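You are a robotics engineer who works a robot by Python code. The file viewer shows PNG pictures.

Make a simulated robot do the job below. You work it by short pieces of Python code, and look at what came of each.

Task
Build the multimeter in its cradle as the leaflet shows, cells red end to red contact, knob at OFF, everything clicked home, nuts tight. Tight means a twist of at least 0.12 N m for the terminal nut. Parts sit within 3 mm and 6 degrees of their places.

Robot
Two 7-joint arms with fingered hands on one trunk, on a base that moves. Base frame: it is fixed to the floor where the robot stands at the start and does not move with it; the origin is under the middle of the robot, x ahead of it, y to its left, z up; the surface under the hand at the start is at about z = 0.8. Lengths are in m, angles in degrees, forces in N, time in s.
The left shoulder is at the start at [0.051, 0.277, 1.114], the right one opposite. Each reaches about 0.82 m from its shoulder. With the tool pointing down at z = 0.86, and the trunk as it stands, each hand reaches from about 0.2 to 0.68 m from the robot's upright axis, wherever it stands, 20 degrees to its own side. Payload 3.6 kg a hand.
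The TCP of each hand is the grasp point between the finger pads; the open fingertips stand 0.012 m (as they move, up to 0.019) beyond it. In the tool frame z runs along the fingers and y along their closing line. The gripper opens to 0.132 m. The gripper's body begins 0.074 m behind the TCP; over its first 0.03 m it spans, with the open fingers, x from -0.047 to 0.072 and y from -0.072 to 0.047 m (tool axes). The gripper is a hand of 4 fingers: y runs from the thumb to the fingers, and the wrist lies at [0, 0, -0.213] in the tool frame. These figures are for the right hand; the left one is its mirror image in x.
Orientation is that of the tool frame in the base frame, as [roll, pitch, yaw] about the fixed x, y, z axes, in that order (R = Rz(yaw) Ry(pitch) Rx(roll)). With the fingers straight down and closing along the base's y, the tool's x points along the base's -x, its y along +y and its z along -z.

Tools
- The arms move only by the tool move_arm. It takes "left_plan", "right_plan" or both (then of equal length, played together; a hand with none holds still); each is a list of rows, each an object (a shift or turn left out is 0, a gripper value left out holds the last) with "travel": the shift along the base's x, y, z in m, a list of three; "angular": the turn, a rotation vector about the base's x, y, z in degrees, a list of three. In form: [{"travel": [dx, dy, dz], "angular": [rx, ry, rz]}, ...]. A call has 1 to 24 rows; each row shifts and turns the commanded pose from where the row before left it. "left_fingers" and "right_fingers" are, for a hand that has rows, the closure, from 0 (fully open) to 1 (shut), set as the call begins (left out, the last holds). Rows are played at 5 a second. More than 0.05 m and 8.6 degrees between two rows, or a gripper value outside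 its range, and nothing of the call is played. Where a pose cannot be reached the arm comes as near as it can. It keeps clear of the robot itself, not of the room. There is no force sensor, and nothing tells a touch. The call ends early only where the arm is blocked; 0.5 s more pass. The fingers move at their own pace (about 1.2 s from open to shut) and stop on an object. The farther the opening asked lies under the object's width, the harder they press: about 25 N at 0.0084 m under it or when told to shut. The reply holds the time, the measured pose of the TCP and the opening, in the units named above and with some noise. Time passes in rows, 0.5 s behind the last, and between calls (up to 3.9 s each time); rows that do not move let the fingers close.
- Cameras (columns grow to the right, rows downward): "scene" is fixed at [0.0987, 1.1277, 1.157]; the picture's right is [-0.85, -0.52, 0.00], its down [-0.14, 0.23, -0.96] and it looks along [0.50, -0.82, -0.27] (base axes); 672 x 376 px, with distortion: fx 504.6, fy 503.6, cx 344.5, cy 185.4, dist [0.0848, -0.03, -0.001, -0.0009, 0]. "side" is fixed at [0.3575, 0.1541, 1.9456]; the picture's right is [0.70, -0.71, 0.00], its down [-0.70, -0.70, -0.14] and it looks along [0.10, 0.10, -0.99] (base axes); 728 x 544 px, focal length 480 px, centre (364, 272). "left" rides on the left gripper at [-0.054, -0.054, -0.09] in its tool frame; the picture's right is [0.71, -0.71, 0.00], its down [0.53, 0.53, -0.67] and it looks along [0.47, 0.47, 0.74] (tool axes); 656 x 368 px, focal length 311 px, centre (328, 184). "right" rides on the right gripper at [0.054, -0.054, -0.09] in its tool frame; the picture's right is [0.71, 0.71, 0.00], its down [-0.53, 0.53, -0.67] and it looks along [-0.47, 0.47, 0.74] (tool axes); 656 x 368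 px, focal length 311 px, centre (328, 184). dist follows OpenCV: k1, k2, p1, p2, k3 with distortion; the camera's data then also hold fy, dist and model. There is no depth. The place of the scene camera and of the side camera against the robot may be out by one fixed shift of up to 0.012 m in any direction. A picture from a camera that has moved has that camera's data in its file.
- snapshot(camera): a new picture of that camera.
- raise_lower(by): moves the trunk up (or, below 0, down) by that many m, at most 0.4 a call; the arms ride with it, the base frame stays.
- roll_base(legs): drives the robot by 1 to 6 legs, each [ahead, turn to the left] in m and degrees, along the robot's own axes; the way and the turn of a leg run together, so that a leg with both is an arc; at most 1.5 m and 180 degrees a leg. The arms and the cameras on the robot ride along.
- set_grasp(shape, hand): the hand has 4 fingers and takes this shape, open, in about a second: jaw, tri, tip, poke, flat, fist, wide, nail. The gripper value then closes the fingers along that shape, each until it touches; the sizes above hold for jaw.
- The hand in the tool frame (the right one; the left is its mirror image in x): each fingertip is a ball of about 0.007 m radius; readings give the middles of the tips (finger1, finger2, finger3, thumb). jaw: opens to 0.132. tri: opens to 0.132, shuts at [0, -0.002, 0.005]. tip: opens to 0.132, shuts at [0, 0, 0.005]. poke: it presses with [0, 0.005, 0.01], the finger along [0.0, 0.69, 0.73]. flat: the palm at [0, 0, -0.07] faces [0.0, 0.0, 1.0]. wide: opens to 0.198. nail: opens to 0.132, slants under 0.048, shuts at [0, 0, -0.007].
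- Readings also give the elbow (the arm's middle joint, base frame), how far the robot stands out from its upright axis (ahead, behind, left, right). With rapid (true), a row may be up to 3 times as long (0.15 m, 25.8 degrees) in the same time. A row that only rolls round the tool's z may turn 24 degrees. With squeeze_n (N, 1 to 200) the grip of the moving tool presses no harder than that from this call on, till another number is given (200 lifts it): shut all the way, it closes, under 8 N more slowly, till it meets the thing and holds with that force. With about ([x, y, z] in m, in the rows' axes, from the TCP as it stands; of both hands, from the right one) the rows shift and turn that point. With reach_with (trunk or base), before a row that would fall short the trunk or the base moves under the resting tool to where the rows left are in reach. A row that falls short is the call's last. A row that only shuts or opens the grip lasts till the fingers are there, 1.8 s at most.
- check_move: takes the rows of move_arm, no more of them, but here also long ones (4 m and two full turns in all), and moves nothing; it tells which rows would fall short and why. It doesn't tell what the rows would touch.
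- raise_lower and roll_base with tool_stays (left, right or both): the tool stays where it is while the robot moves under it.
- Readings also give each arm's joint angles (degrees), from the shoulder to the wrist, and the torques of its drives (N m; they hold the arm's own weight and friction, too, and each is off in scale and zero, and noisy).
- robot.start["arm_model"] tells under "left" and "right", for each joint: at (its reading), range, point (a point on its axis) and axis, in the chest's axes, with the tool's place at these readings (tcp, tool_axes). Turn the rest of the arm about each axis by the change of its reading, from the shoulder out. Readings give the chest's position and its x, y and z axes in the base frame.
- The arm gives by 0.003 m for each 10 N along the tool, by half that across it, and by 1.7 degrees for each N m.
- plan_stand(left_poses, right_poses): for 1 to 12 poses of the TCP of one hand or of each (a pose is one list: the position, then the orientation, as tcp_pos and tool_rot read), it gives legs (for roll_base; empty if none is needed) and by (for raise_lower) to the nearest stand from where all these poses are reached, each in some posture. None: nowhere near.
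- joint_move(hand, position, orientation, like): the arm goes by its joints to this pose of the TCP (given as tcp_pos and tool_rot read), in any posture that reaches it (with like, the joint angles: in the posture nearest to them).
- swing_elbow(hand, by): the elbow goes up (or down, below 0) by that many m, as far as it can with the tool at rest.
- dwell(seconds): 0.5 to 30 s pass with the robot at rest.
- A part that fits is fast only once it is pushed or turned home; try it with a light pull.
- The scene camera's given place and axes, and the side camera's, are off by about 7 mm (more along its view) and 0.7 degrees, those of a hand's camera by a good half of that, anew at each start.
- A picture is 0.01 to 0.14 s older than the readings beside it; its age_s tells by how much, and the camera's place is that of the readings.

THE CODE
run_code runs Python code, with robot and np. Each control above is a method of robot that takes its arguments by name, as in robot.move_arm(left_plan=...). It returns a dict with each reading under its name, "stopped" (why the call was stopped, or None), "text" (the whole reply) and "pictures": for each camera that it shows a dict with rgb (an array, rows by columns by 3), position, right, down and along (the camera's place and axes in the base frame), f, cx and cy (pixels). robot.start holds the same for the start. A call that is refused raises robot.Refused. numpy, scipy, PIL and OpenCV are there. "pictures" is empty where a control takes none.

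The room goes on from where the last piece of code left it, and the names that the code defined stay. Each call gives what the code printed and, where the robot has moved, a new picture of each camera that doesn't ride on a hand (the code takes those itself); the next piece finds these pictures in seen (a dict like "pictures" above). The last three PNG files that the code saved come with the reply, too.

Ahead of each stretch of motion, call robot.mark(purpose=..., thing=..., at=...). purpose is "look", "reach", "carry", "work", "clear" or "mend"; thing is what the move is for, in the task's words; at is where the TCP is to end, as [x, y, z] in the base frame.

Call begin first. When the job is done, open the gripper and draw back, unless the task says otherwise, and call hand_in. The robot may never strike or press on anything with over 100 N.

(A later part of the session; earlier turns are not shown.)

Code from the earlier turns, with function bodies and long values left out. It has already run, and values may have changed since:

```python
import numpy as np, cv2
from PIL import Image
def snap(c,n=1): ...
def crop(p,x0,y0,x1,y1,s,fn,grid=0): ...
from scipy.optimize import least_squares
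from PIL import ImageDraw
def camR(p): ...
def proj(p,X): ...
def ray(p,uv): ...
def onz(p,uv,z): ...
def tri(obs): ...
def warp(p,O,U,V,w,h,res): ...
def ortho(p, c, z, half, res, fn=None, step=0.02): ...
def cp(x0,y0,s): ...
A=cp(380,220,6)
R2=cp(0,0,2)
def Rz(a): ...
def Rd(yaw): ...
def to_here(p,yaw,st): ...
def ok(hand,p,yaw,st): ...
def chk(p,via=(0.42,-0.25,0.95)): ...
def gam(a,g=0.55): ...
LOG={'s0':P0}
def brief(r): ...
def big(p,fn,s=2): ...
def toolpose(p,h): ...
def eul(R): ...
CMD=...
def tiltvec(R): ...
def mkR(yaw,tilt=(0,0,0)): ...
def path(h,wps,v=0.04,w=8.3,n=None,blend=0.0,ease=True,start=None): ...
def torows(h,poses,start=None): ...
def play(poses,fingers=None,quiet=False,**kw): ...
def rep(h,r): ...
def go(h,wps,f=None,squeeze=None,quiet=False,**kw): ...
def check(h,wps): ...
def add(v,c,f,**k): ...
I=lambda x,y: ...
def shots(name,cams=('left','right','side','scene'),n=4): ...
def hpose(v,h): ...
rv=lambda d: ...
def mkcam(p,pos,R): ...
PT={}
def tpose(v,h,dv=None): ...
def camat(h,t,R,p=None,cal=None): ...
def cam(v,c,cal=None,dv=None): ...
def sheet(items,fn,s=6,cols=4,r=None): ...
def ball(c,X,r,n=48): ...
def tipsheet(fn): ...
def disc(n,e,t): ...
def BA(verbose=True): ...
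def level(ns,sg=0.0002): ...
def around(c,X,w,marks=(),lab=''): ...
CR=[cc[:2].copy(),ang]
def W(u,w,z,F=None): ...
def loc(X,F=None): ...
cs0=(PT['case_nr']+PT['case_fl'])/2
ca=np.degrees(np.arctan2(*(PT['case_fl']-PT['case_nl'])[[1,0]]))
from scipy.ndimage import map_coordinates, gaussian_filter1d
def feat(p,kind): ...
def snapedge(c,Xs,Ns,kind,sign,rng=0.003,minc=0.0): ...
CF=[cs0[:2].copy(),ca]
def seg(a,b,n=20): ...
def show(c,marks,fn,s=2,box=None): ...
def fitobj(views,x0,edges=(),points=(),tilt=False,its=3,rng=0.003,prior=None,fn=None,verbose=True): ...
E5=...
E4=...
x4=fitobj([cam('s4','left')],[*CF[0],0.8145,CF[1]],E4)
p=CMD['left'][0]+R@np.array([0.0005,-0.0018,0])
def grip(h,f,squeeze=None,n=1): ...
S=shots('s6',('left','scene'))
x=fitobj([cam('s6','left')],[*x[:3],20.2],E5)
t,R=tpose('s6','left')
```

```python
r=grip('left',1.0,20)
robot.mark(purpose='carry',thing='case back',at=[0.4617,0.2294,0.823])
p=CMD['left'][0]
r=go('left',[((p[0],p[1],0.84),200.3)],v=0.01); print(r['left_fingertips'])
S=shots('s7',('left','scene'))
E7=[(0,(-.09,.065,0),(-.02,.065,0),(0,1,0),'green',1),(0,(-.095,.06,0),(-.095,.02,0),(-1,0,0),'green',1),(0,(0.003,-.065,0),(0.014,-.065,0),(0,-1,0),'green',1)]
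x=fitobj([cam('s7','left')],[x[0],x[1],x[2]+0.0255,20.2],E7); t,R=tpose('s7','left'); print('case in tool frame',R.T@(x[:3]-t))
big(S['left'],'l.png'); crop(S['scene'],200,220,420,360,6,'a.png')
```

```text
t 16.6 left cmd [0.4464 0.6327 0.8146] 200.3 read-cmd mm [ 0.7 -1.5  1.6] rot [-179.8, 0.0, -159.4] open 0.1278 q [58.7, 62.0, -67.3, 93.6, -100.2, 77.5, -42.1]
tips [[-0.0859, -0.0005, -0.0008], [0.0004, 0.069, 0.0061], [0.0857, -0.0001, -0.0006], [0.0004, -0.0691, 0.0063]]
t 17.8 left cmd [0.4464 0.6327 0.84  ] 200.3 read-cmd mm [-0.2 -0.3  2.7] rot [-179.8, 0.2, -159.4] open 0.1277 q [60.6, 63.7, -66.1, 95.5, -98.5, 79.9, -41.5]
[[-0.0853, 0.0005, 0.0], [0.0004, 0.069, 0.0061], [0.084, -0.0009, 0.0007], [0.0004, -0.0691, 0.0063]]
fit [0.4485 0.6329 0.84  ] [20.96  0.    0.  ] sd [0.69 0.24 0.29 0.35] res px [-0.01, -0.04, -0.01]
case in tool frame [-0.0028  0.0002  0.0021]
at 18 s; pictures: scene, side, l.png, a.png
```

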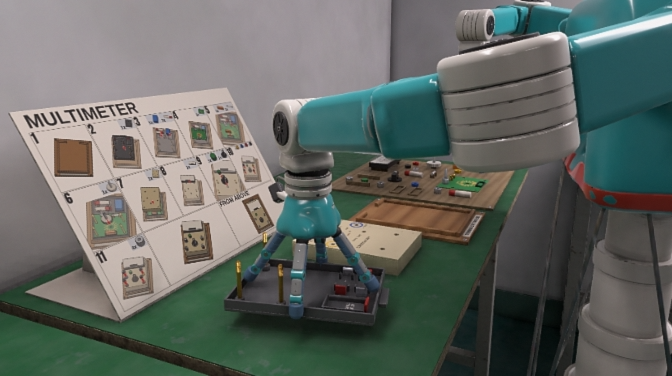

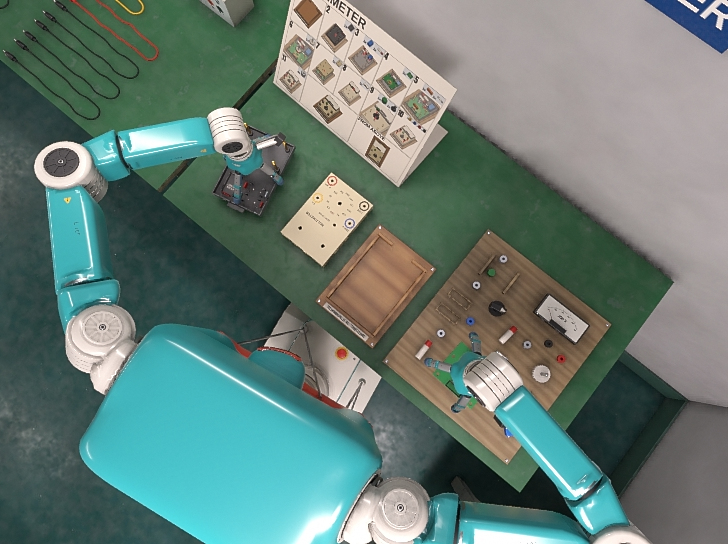

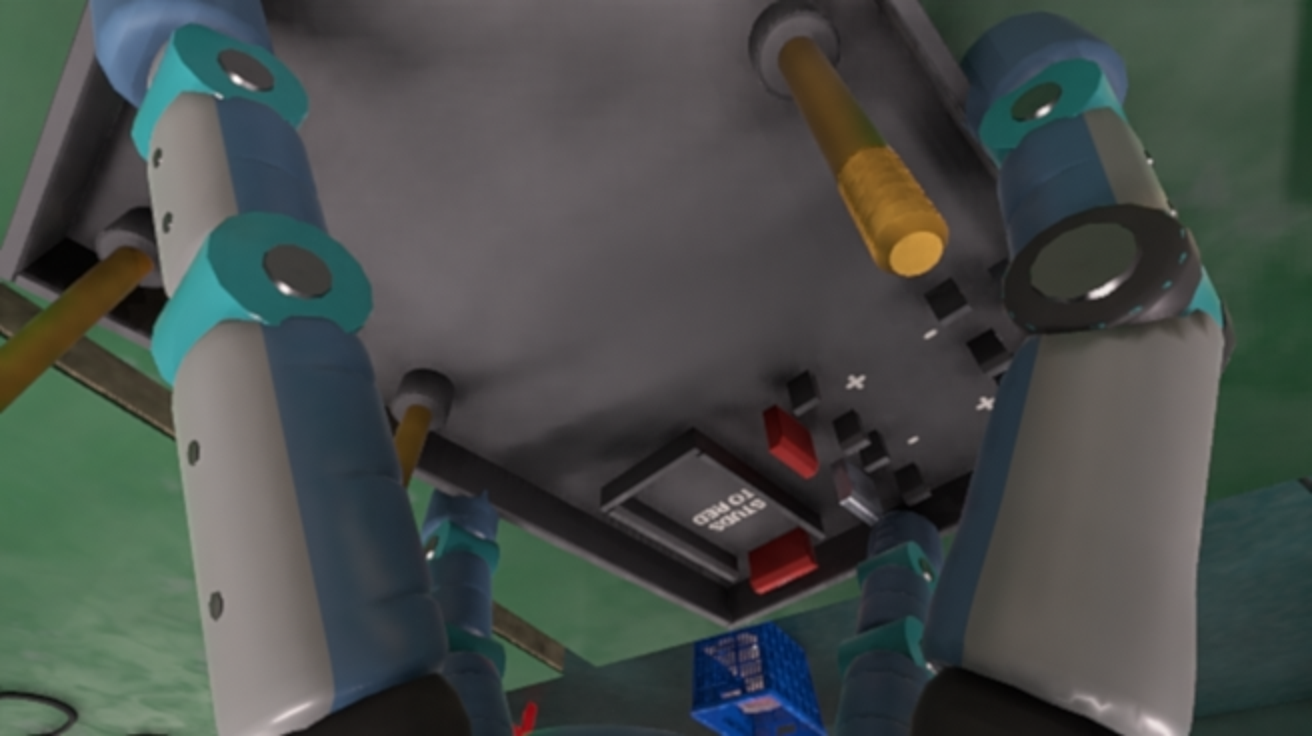

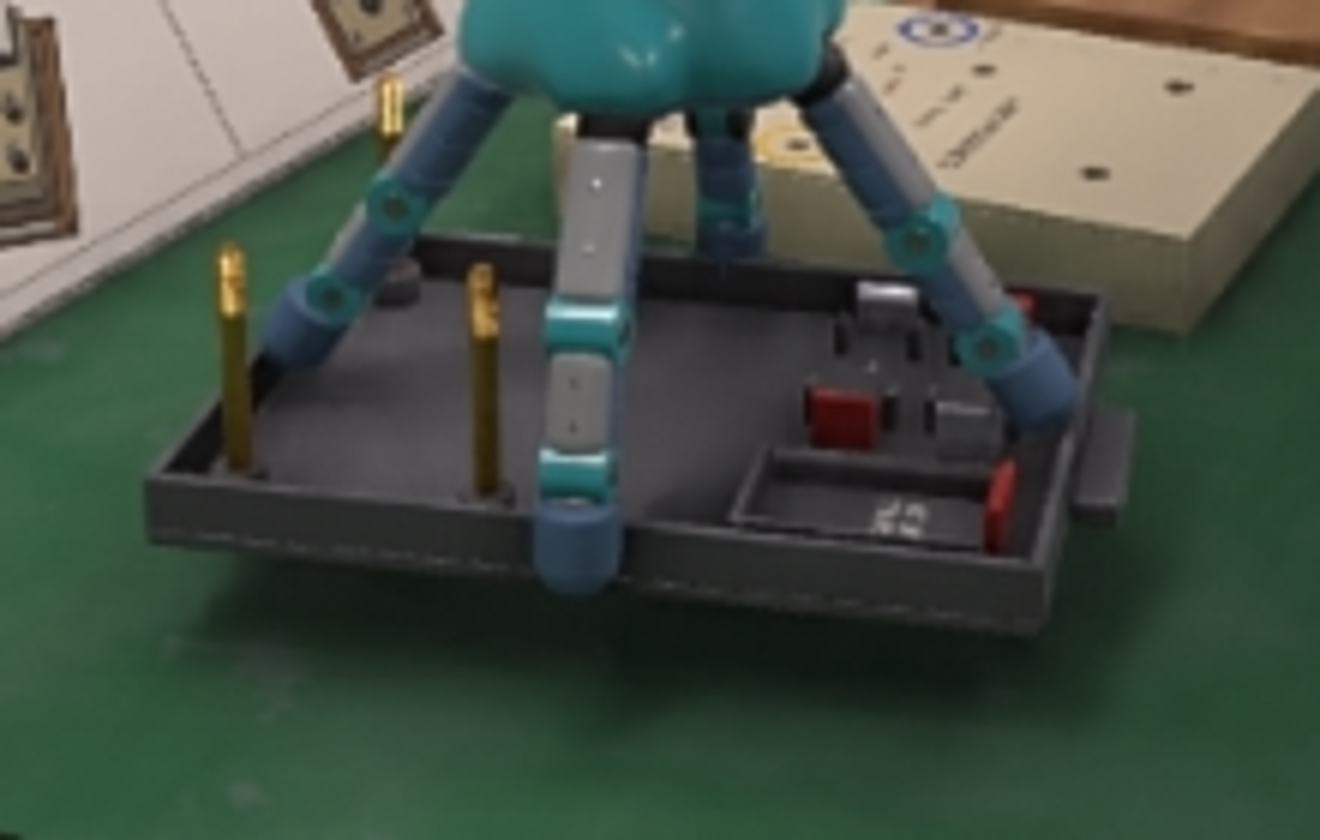

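```python
r=go('left',[((0.4464,0.6327,0.885),206),((0.465,0.30,0.885),350),((0.4617,0.2294,0.862),366.0)],v=0.035,w=8.3,blend=0.04); print(r['left_fingertips'])
S=shots('s8')
big(S['left'],'l.png'); big(S['right'],'r.png'); crop(S['scene'],320,140,520,280,7,'a.png')
```

```text
t 22.7 left cmd [0.4617 0.2294 0.862 ] 366.0 read-cmd mm [ 0.  -0.4  2.6] rot [179.9, 0.3, 6.0] open 0.1271 q [73.8, 8.0, -66.2, 85.0, -110.4, 96.3, 166.5]
[[-0.0853, 0.0005, 0.0], [0.0004, 0.069, 0.0061], [0.084, -0.0009, 0.0007], [0.0004, -0.0691, 0.0063]]
at 23 s; pictures: scene, side, l.png, r.png, a.png
```

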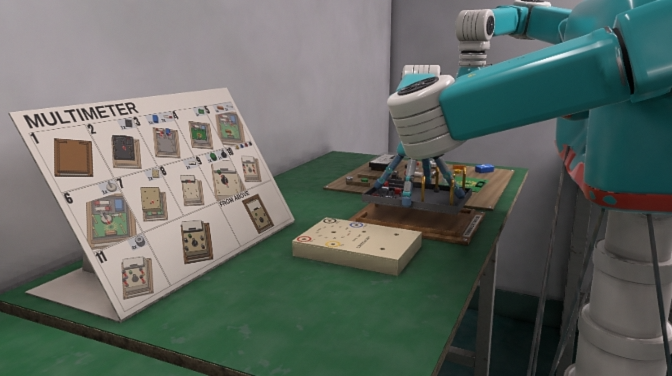

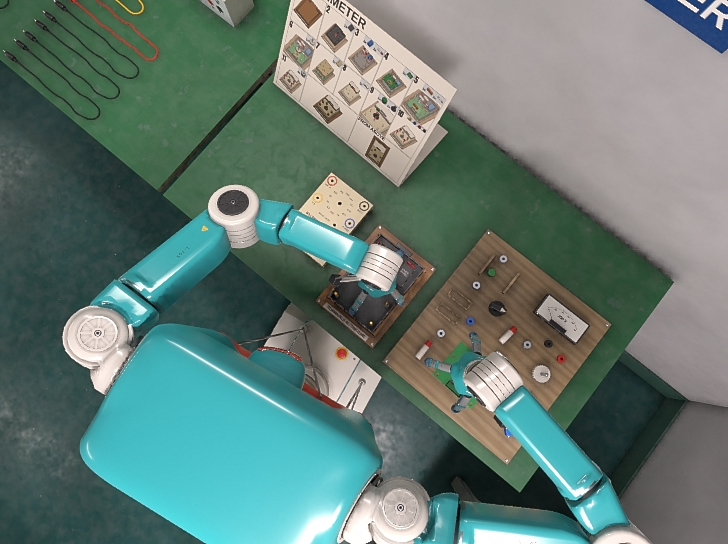

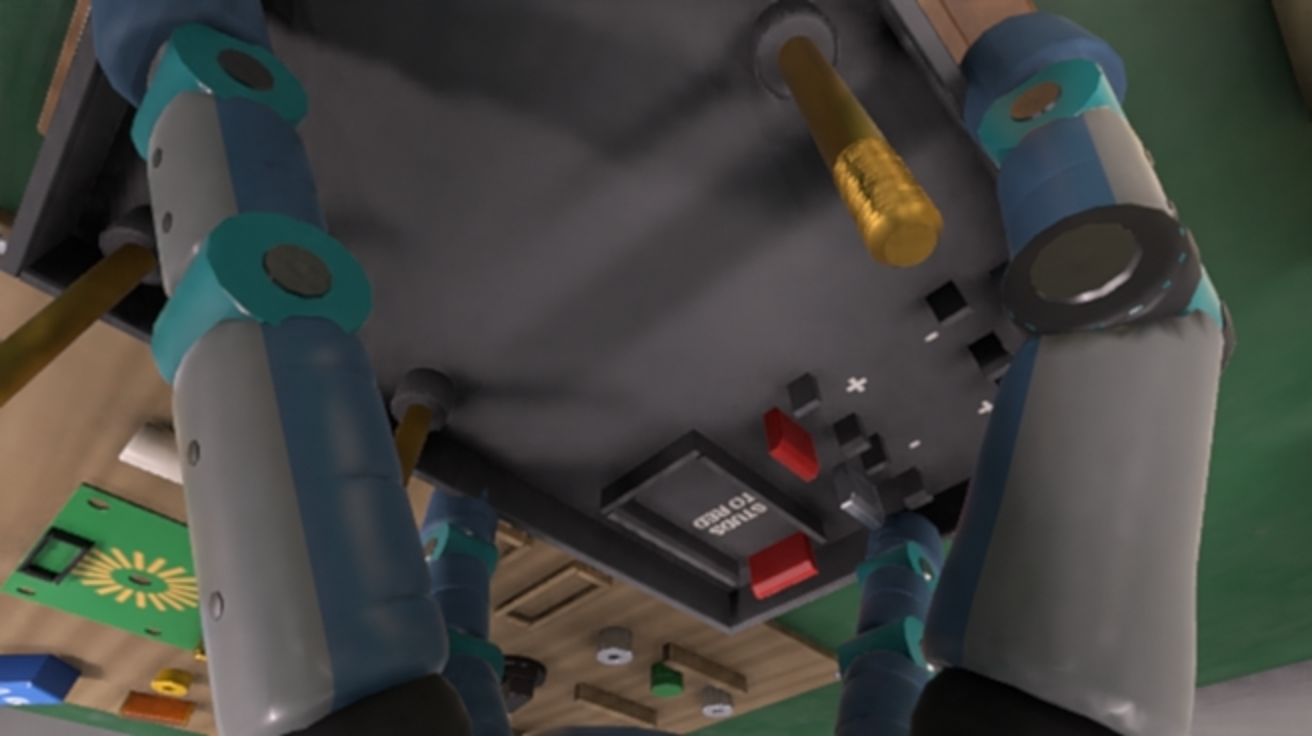

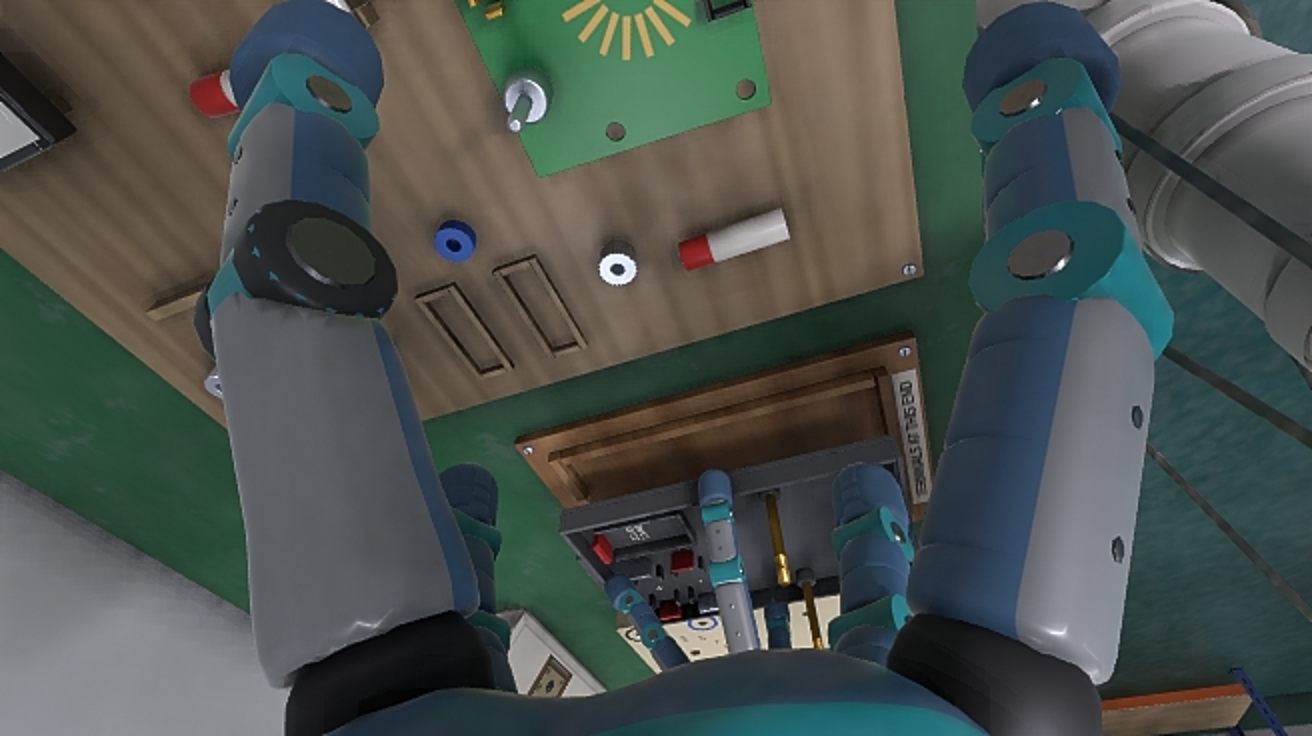

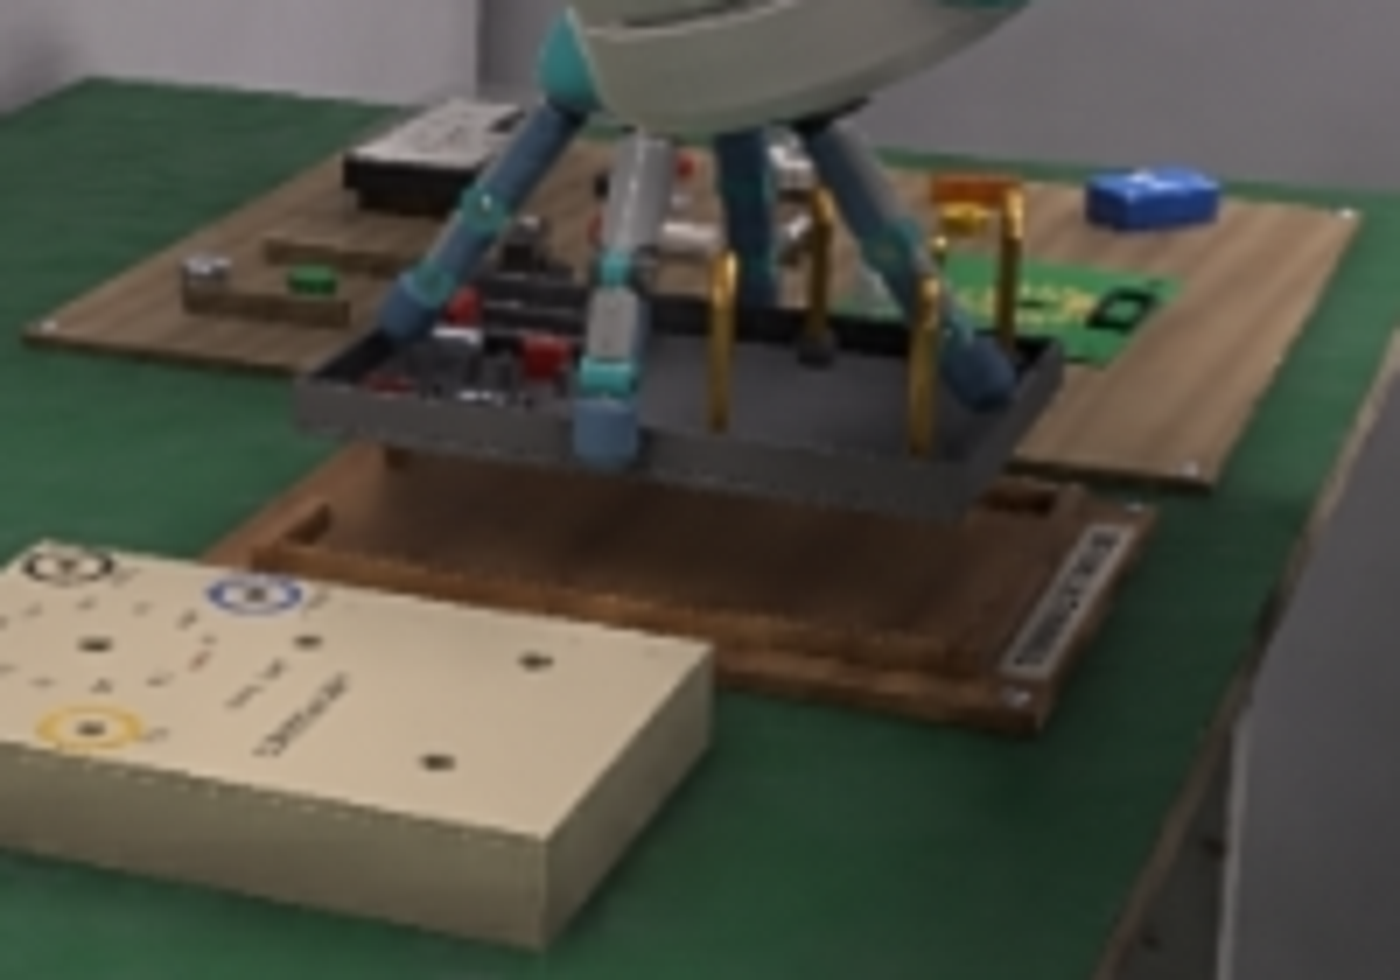

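```python
def blob(c,uv,r,kind,sign=1,it=2):
    F=feat(c,kind)*sign; u=np.array(uv,float)
    for _ in range(it):
        x0,y0=int(round(u[0]))-r,int(round(u[1]))-r
        yy,xx=np.mgrid[max(y0,0):min(y0+2*r+1,F.shape[0]),max(x0,0):min(x0+2*r+1,F.shape[1])]
        a=F[yy,xx]; m=(xx-u[0])**2+(yy-u[1])**2<=r*r; ring=m&((xx-u[0])**2+(yy-u[1])**2>(r-1.5)**2)
        lo=np.median(a[ring]); hi=a[m].max(); wt=np.clip((a-lo)/(hi-lo+1e-9)-0.3,0,0.4)*m
        u=np.array([(wt*xx).sum(),(wt*yy).sum()])/wt.sum()
    return u
marks={'s4':dict(p1=(783,253),m1=(826,216),p2=(871,270),m2=(826,299)),'s5':dict(p1=(847,327),m1=(914,280),p2=(968,350),m2=(901,386)),'s6':dict(p1=(856,387),m1=(931,340),m2=(914,446)),'s8':dict(p1=(856,384),m1=(931,336),m2=(914,443))}
for v in marks:
    for n in marks[v]: marks[v][n]=blob(LOG[v]['left'],R2(*marks[v][n]),8 if n[0]=='p' else 6,'gray')
x5=fitobj([cam('s5','left')],[*CF[0],0.8145,CF[1]],E5,verbose=False); x6=fitobj([cam('s6','left')],[*CF[0],0.8145,CF[1]],E5,verbose=False)
for v,xx in(('s4',x4),('s5',x5),('s6',x6)):
    print(v,{n:np.round(loc(onz(cam(v,'left'),u,xx[2]-0.011),[xx[:2],xx[3]])[:2]*1e3,1) for n,u in marks[v].items()})
c8=cam('s8','left')
for v,k in (('s8',None),):
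    sheet([around(c8,PT[n],16,[PT[n]],n) for n in('pcb_nl','pcb_nr','pcb_c','pcb_fr','nutC','tray_fl')]+[around(cam('s8','right'),PT[n],16,[PT[n]],n) for n in('cr_nr','cr_fr','tray_nl','pcb_nl','pcb_fl','nutA')],'a.png',s=8,cols=6)
print(loc(tpose('s8','left')[0]))
```

```text
s4 {'p1': array([-41.8, -18.3]), 'm1': array([-41.2, -36.8]), 'p2': array([-69.6, -35.7]), 'm2': array([-68.9, -17.2])}
s5 {'p1': array([-41.3, -18.7]), 'm1': array([-40.6, -37.4]), 'p2': array([-69. , -36.3]), 'm2': array([-68.5, -17.7])}
s6 {'p1': array([-41.1, -18.9]), 'm1': array([-40.3, -37.5]), 'm2': array([-68.3, -18. ])}
[-0.0005 -0.001   0.8637]
at 23 s; pictures: a.png
```

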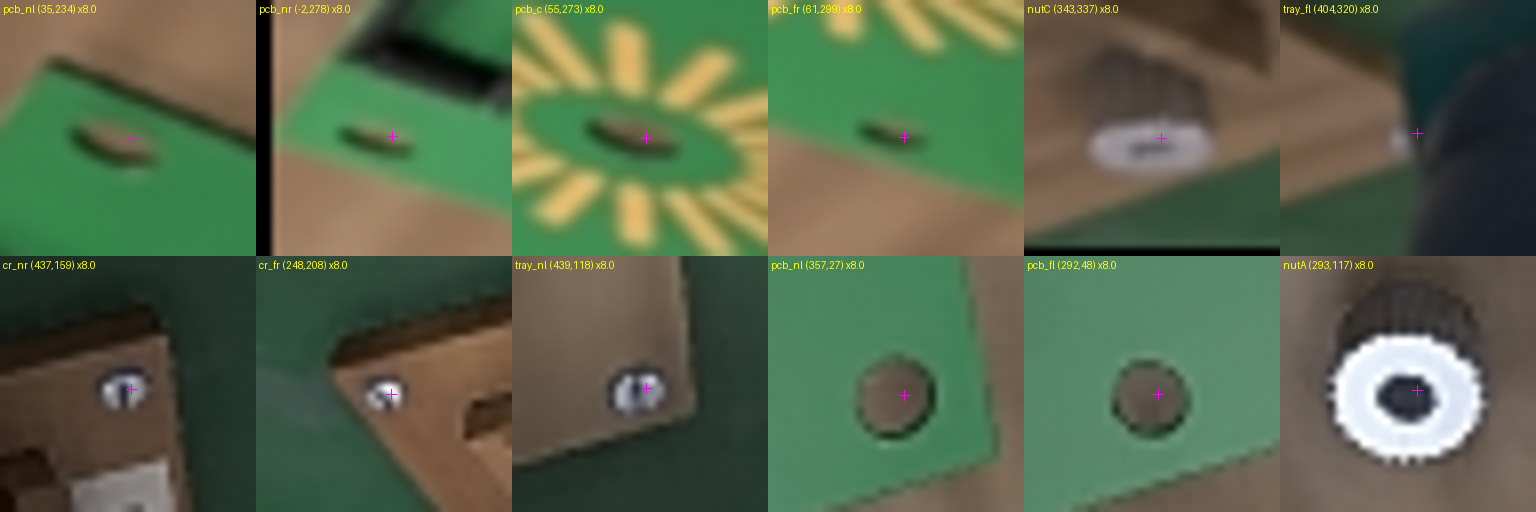

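```python
T8=lambda x0,y0,x,y:cp(x0,y0,8)(x,y)
add('s8','left',T8,pcb_nl=(35,234,114,145),pcb_nr=(-2,278,121,141),pcb_c=(55,273,120,136),pcb_fr=(61,299,123,136),nutC=(343,337,127,148),tray_fl=(404,320,120,140))
add('s8','left',R2,nutB=(615,657)); add('s0','side',A,nutB=(579,391)); add('s0','right',R2,nutB=(546,416))
add('s8','right',T8,cr_nr=(437,159,123,134),cr_fr=(248,208,129,139),tray_nl=(439,118,126,137),pcb_nl=(357,27,128,141),pcb_fl=(292,48,127,142),nutA=(293,117,127,142))
for v,xx in(('s4',x4),('s5',x5),('s6',x6)):
    add(v,'left',I,**{'mk_'+n:u for n,u in marks[v].items()})
    c=cam(v,'left'); F=[xx[:2],xx[3]]
    add(v,'left',I,case_nl=proj(c,W(-.095,.065,xx[2],F)))
    if v=='s4': add(v,'left',I,case_nr=proj(c,W(-.095,-.065,xx[2],F)),case_fl=proj(c,W(.095,.065,xx[2],F)))
add('s5','left',R2,post4=(875,134));add('s6','left',R2,post4=(909,253))
E3=[(0,(-.09,.065,0),(.085,.065,0),(0,1,0),'green',1),(0,(-.09,-.065,0),(0.0,-.065,0),(0,-1,0),'green',1),(0,(-.095,.06,0),(-.095,.035,0),(-1,0,0),'green',1),(0,(-.095,-.06,0),(-.095,-.035,0),(-1,0,0),'green',1),(0,(.095,.06,0),(.095,.02,0),(1,0,0),'green',1)]
c=cam('s3','left'); xx=fitobj([c],[*CF[0],0.8145,CF[1]],E3); F=[xx[:2],xx[3]]
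add('s3','left',I,case_nl=proj(c,W(-.095,.065,xx[2],F)),case_nr=proj(c,W(-.095,-.065,xx[2],F)),case_fl=proj(c,W(.095,.065,xx[2],F)))
BA()
for n in ['cr_nr','cr_fr','cr_fl','cr_nl','tray_nl','blk','cov_nl','case_nr','case_nl','case_fl','post4','mk_p1','pcb_c','nutA']: print(n,PT[n])
print([round(np.linalg.norm(PT[a]-PT[b])*1e3,1) for a,b in[('case_nr','case_nl'),('case_nl','case_fl'),('blk','red'),('blk','blue'),('cr_nr','cr_fr'),('cr_nr','cr_nl')]])
```

```text
fit [0.4464 0.633  0.8155] [20.57  0.    0.  ] sd [0.12 0.14 0.25 0.1 ] res px [0.15, -0.1, 0.07, -0.01, -0.05]
cost 88.2 dof 299
left [-3.41  0.03  3.16  0.05  0.23  0.22] +- [0.26 0.26 0.38 0.08 0.08 0.07]
right [ 0.91 -5.44 -3.13 -0.12  0.22 -0.24] +- [0.3  0.25 0.44 0.07 0.07 0.06]
side [-3.91  3.06  0.74 -0.21  0.3   0.62] +- [5.79 4.46 1.73 0.21 0.3  0.07]
scene [-13.15  12.59  -3.14   0.34  -0.2   -0.72] +- [1.38 1.04 1.22 0.08 0.08 0.08]
('s0', 'right') [-0.03  0.18  0.18  0.01 -0.01 -0.04] {'nutB': (-0.0, 1.2)}
('s0', 'left') [ 0.11 -0.07  0.23  0.07 -0.01 -0.01] {}
('s2', 'right') [ 0.26  0.35  0.03  0.    0.   -0.01] {'leaf_bl': (0.4, -1.2)}
('s3', 'right') [ 0.16 -0.34  0.04 -0.   -0.   -0.03] {}
('s4', 'right') [ 0.05 -0.06 -0.34 -0.03 -0.02  0.03] {}
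('s2', 'left') [ 0.24 -0.58  0.1  -0.03 -0.01  0.  ] {}
('s3', 'left') [-0.41 -0.72 -0.51 -0.03  0.03 -0.02] {}
('s4', 'left') [ 0.17 -0.26  0.86 -0.01 -0.03 -0.02] {}
('s0', 'side')  {'case_nl': (-1.4, -0.2)}
('s0', 'scene')  {'cr_fr': (-1.0, 0.5)}
('s8', 'left') [ 0.35  0.51 -0.05  0.   -0.    0.05] {}
('s8', 'right') [-0.79 -0.01  0.02  0.01  0.02  0.02] {}
('s5', 'left') [ 0.26  0.14 -0.48  0.01  0.    0.01] {}
('s6', 'left') [-0.45  0.84  0.   -0.    0.02  0.03] {}
fing  {3: (1.0, 0.2), 4: (-0.9, 0.3), 11: (1.0, -0.2), 16: (0.5, -1.1)}
own  {0: (-1.0, -0.6), 1: (-1.2, 0.6), 5: (1.5, 1.2), 9: (-2.5, -0.9), 11: (1.1, -0.3)}
cr_nr [0.3561 0.1365 0.8072]
cr_fr [0.5848 0.1607 0.8072]
cr_fl [0.5675 0.322  0.8072]
cr_nl [0.3391 0.2979 0.8072]
tray_nl [0.3534 0.0848 0.8049]
blk [0.5742 0.3831 0.8266]
cov_nl [0.3876 0.4782 0.8261]
case_nr [0.3795 0.5388 0.8141]
case_nl [0.334  0.6608 0.8139]
case_fl [0.5121 0.7269 0.8141]
post4 [0.4868 0.5944 0.861 ]
mk_p1 [0.4121 0.6009 0.8018]
pcb_c [ 0.4521 -0.068   0.806 ]
nutA [0.4889 0.0417 0.8149]
[np.float64(130.2), np.float64(190.0), np.float64(100.1), np.float64(55.3), np.float64(230.0), np.float64(162.3)]
at 23 s; pictures: none, as the robot has not moved
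```

```python
def setCR():
    cc=np.mean([PT[n] for n in('cr_nr','cr_fr','cr_fl','cr_nl')],0)
    CR[:]=[cc[:2].copy(),np.degrees(np.arctan2(*((PT['cr_fr']-PT['cr_nr'])+(PT['cr_fl']-PT['cr_nl']))[[1,0]]))]; print('cradle',CR)
setCR()
c0=(PT['case_nr']+PT['case_fl'])/2; a0=np.degrees(np.arctan2(*(PT['case_fl']-PT['case_nl'])[[1,0]]))
CM={n:loc(PT[n],[c0[:2],a0])-[0,0,c0[2]] for n in('mk_p1','mk_m1','mk_p2','mk_m2','post4','post1','post2','post3')}; print(CM)
pts=[(0,CM['mk_'+n],u) for n,u in marks['s8'].items()]+[(0,CM['post4'],R2(908,242))]
E8=[(0,(-.09,.065,0),(-.02,.065,0),(0,1,0),'warm',1),(0,(-.095,.06,0),(-.095,.025,0),(-1,0,0),'green',1),(0,(0.003,-.065,0),(0.014,-.065,0),(0,-1,0),'warm',1),(0,(.095,.055,0),(.095,.04,0),(1,0,0),'green',1),(0,(.09,.065,0),(.06,.065,0),(0,1,0),'warm',1)]
x=fitobj([cam('s8','left')],[*CR[0],0.862,186],E8,pts,tilt=True,fn='a.png')
print('case centre in cradle frame',loc(x[:3]),x[3]-180-CR[1]); t,R=tpose('s8','left'); print('in tool',R.T@(x[:3]-t),'tcp-cmd',t-CMD['left'][0])
cr=cam('s8','right'); Rr=rv([x[4],x[5],0])@Rz(x[3])
M=[proj(cr,seg(a,b,40)@Rr.T+x[:3]) for a,b in[((-.095,.065,0),(.095,.065,0)),((-.095,.065,-.014),(.095,.065,-.014)),((-.095,.065,0),(-.095,-.065,0)),((.025,.05,0),(.025,.05,.046))]]
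show(cr,M,'b.png',6,(260,200,480,330))
```

```text
cradle [array([0.4618, 0.2293]), np.float64(6.035603272087692)]
{'mk_p1': array([-0.0427, -0.0182, -0.0123]), 'mk_m1': array([-0.042 , -0.037 , -0.0122]), 'mk_p2': array([-0.0702, -0.0359, -0.0118]), 'mk_m2': array([-0.0698, -0.0172, -0.0121]), 'post4': array([ 0.0251, -0.0503,  0.0469]), 'post1': array([0.0797, 0.0497, 0.0467]), 'post2': array([ 0.0796, -0.0503,  0.0468]), 'post3': array([0.0249, 0.0488, 0.0469])}
fit [0.4615 0.2282 0.8613] [185.82  -0.41  -0.11] sd [0.05 0.03 0.06 0.04 0.05 0.03] res px [-0.0, 0.03, -0.05, -0.04, 0.03, [0.0, -0.0], [-0.2, 0.0], [0.1, -0.0], [0.0, 0.0]]
case centre in cradle frame [-0.0005 -0.001   0.8613] -0.2177008870075463
in tool [-0.0002  0.0006  0.0024] tcp-cmd [-0.0001 -0.0005  0.0016]
at 23 s; pictures: a.png, b.png
```

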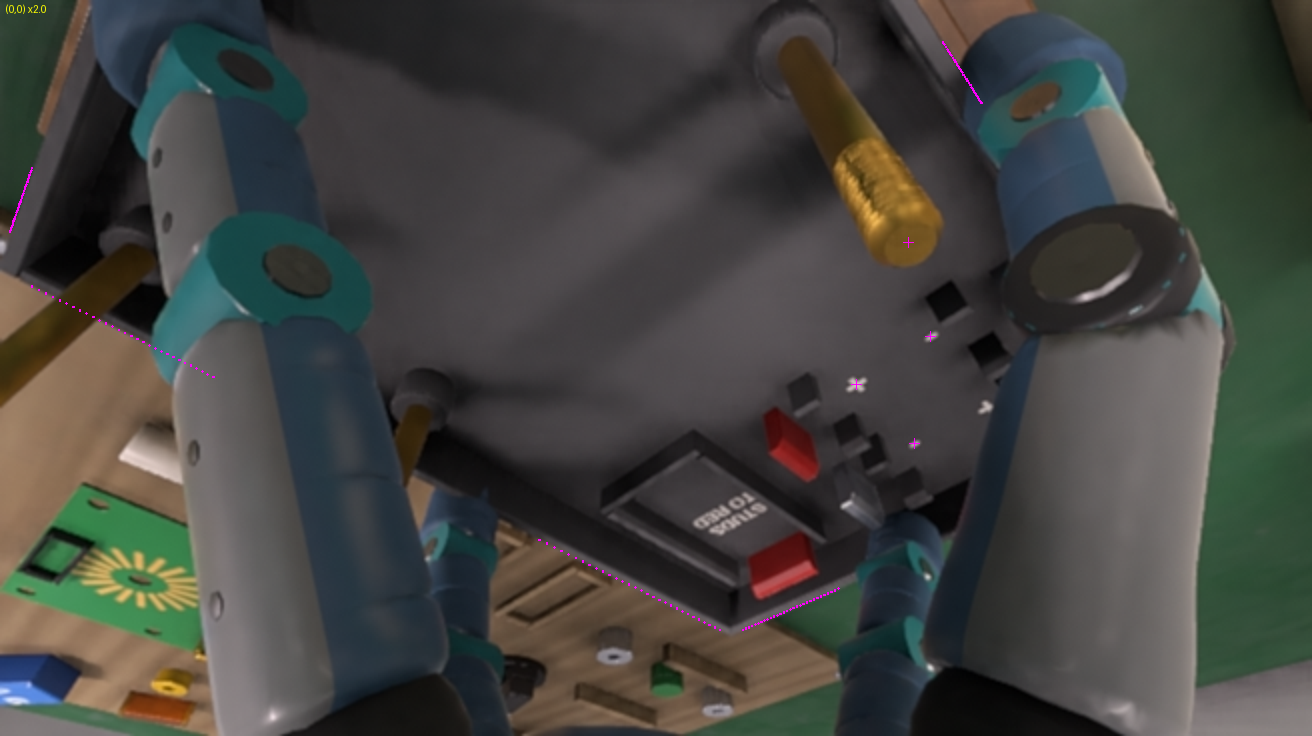

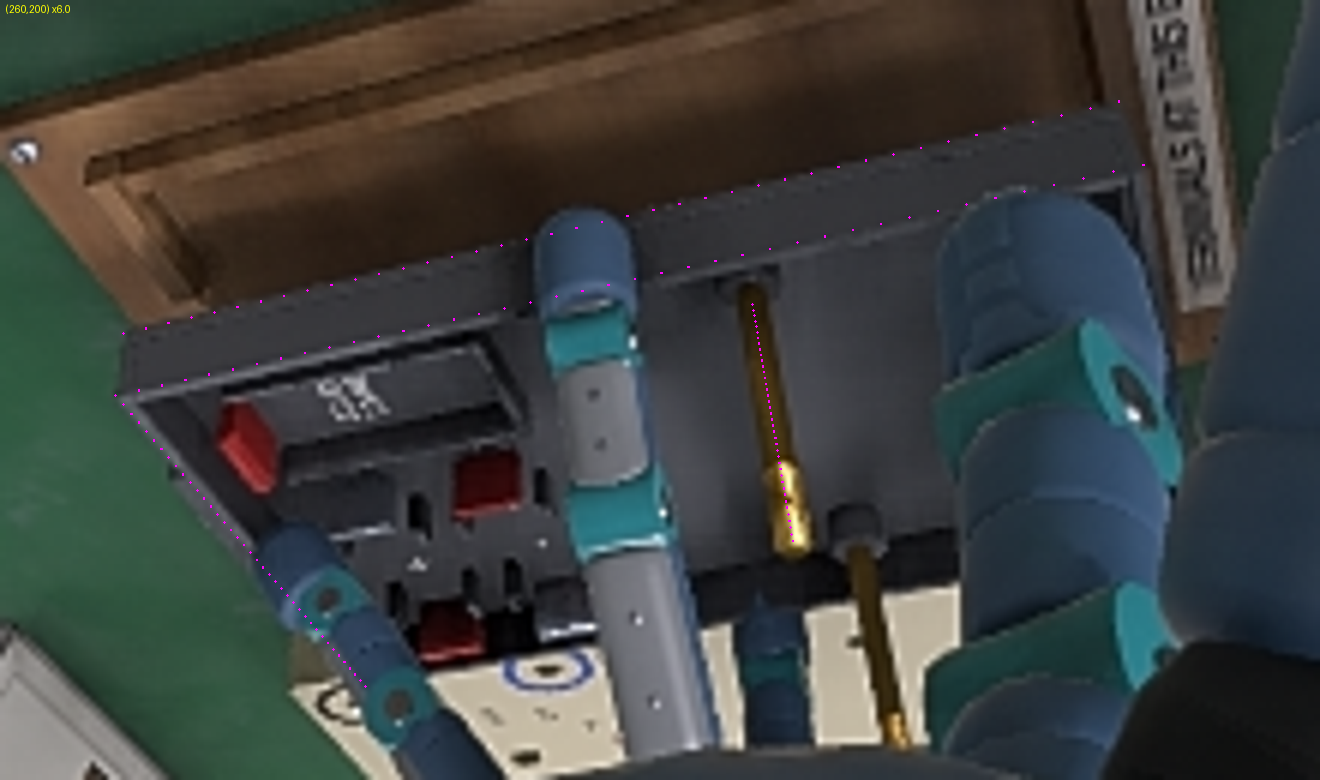

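```python
p=CMD['left'][0]+Rz(CR[1])@[0.0005,0.001,0]
robot.mark(purpose='carry',thing='case back',at=[float(p[0]),float(p[1]),0.8234])
r=go('left',[((p[0],p[1],0.842),366.2),((p[0],p[1],0.8234),366.2)],v=0.008,blend=0.005); print(r['left_fingertips'])
S=shots('s9')
m9={n:blob(S['left'],u,8 if n[0]=='p' else 6,'gray') for n,u in marks['s8'].items()}; print({n:m9[n]-marks['s8'][n] for n in m9})
big(S['left'],'l.png'); crop(S['right'],240,150,490,320,5,'r.png'); crop(S['scene'],320,140,520,280,7,'a.png')
```

```text
t 24.4 left cmd [0.4621 0.2304 0.8234] 366.2 read-cmd mm [ 0.8 -0.8  4.3] rot [179.8, -0.2, 6.2] open 0.1272 q [70.9, 7.2, -69.4, 82.8, -113.6, 92.6, 165.6]
[[-0.0853, 0.0005, 0.0], [0.0004, 0.069, 0.0061], [0.084, -0.0009, 0.0007], [0.0004, -0.0691, 0.0063]]
{'p1': array([0.0376, 0.0102]), 'm1': array([0.0402, 0.0144]), 'm2': array([0.0285, 0.0501])}
at 24 s; pictures: scene, side, l.png, r.png, a.png
```

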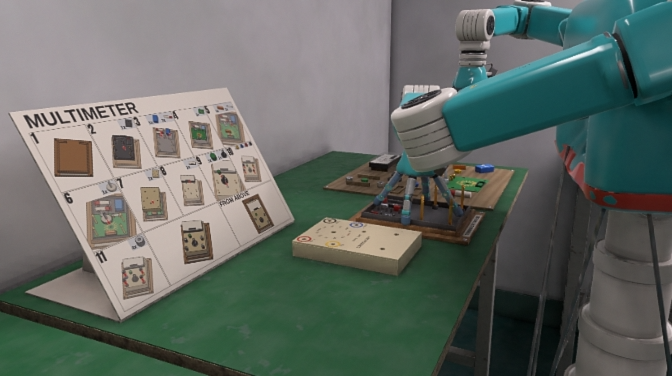

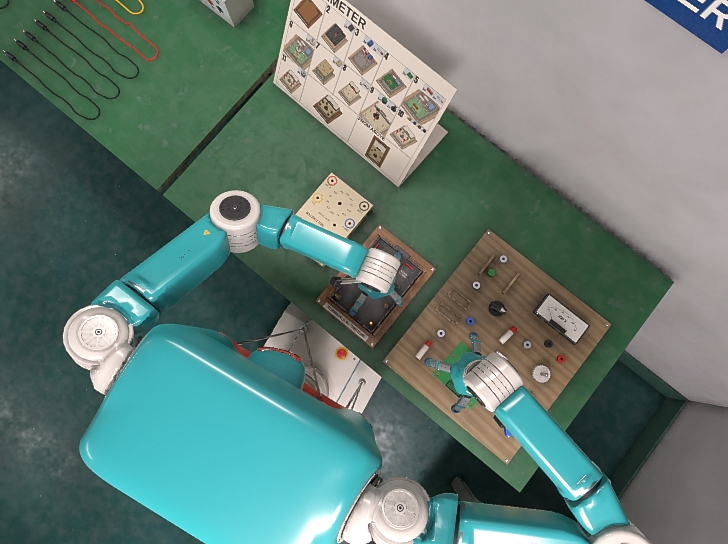

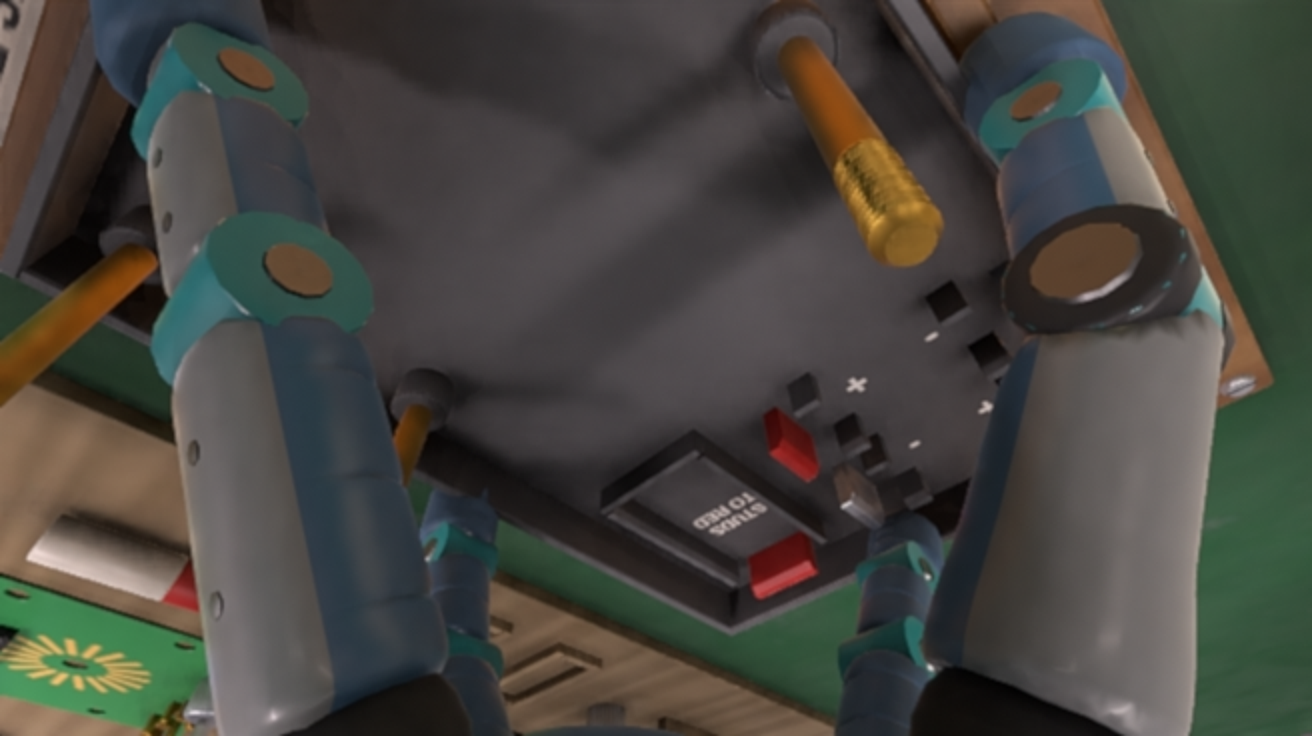

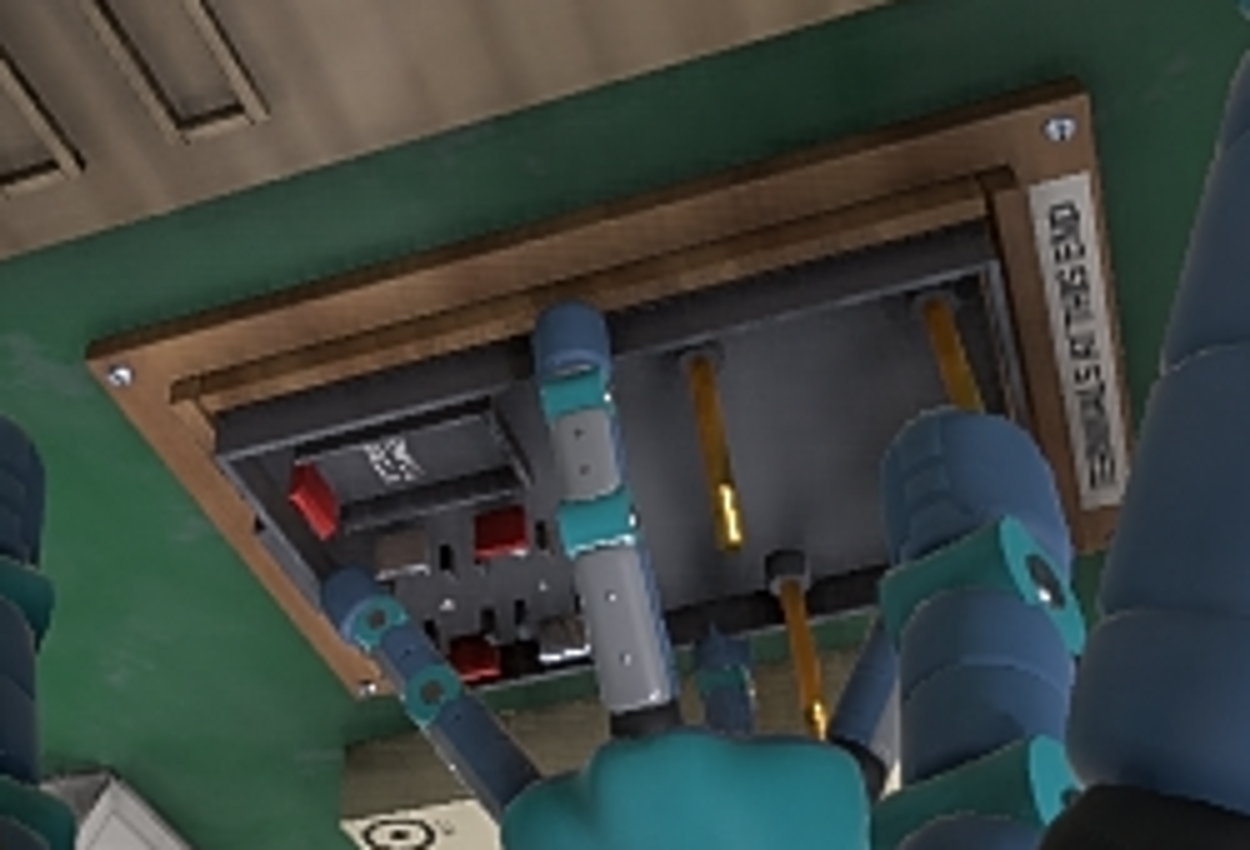

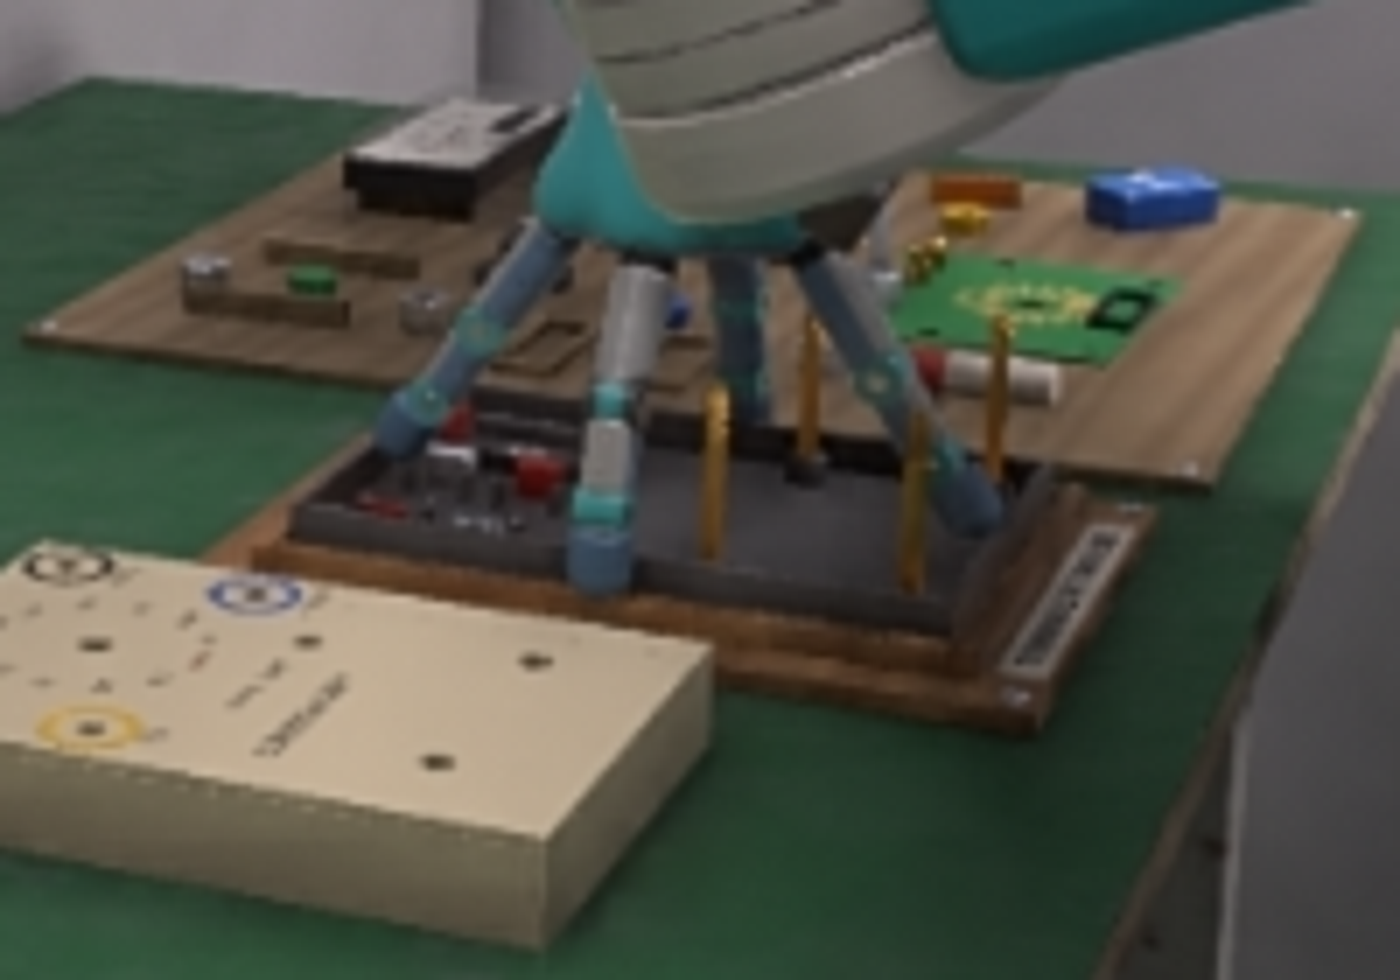

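```python
CF0=[c0[:2].copy(),a0+180]   # case frame at its old place, same sense as the cradle frame (u to the battery end)
def orthoF(p,F,cu,cw,z,hu,hw,res,fn=None,step=0.01,marks=()):
    nu,nw=int(round(2*hu/res))+1,int(round(2*hw/res))+1; R=Rz(F[1])
    im=Image.fromarray(warp(p,W(cu+hu,cw+hw,z,F),-R[:,1],-R[:,0],nw,nu,res)); d=ImageDraw.Draw(im)
    for k in range(int(np.ceil((cu-hu)/step)),int(np.floor((cu+hu)/step))+1):
        v=(cu+hu-k*step)/res; d.line([(0,v),(10,v)],fill=(255,255,0)); d.text((12,v-5),'%d'%round(k*step*1e3),fill=(255,255,0))
        for j in range(int(np.ceil((cw-hw)/step)),int(np.floor((cw+hw)/step))+1):
            u=(cw+hw-j*step)/res; d.ellipse([u-1,v-1,u+1,v+1],fill=(0,255,255))
    for k in range(int(np.ceil((cw-hw)/step)),int(np.floor((cw+hw)/step))+1):
        u=(cw+hw-k*step)/res; d.line([(u,0),(u,10)],fill=(255,255,0)); d.text((u-6,12),'%d'%round(k*step*1e3),fill=(255,255,0))
    if fn: im.save(fn)
    return im
def bright(p,g=0.6): o=dict(p); o['rgb']=gam(p['rgb'],g); return o
def stack(ims,fn,axis=0): Image.fromarray(np.concatenate([np.array(i) for i in ims],axis)).save(fn)
stack([orthoF(bright(cam(v,'left')),CF0,0.06,0,0.802,0.042,0.072,0.0001) for v in('s4','s5')],'a.png')
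side=cam('s0','side')
TP=dict(bat=((781,1232),0.821),stud=((790,1300),0.813),cell1r=((292,738),0.811),cell1w=((228,822),0.811),cell2r=((804,654),0.811),cell2w=((727,728),0.811),fuse=((730,815),0.811),shunt=((892,1090),0.812),rotor=((968,922),0.815),knob=((703,532),0.81),green=((669,315),0.812),blue=((542,607),0.81),yel=((789,1028),0.81),blk=((1012,742),0.81),red=((1088,833),0.81),nutD=((884,748),0.815),meter=((1093,594),0.826),pot=((540,815),0.82))
for n,(u,z) in TP.items(): print(n,onz(side,A(*u),z))
```

```text
bat [ 0.4511 -0.2121  0.821 ]
stud [ 0.436  -0.2342  0.813 ]
cell1r [0.4527 0.0456 0.811 ]
cell1w [0.4119 0.0405 0.811 ]
cell2r [ 0.6186 -0.0725  0.811 ]
cell2w [ 0.5762 -0.0709  0.811 ]
fuse [ 0.5526 -0.0946  0.811 ]
shunt [ 0.5207 -0.2091  0.812 ]
rotor [ 0.5874 -0.1859  0.815 ]
knob [ 0.6255 -0.0122  0.81  ]
green [0.6783 0.0566 0.812 ]
blue [0.5591 0.0121 0.81  ]
yel [ 0.5099 -0.1661  0.81  ]
blk [ 0.6515 -0.1529  0.81  ]
red [ 0.6466 -0.1972  0.81  ]
nutD [ 0.6131 -0.1182  0.815 ]
meter [ 0.7116 -0.1323  0.826 ]
pot [ 0.4989 -0.0412  0.82  ]
at 24 s; pictures: a.png
```

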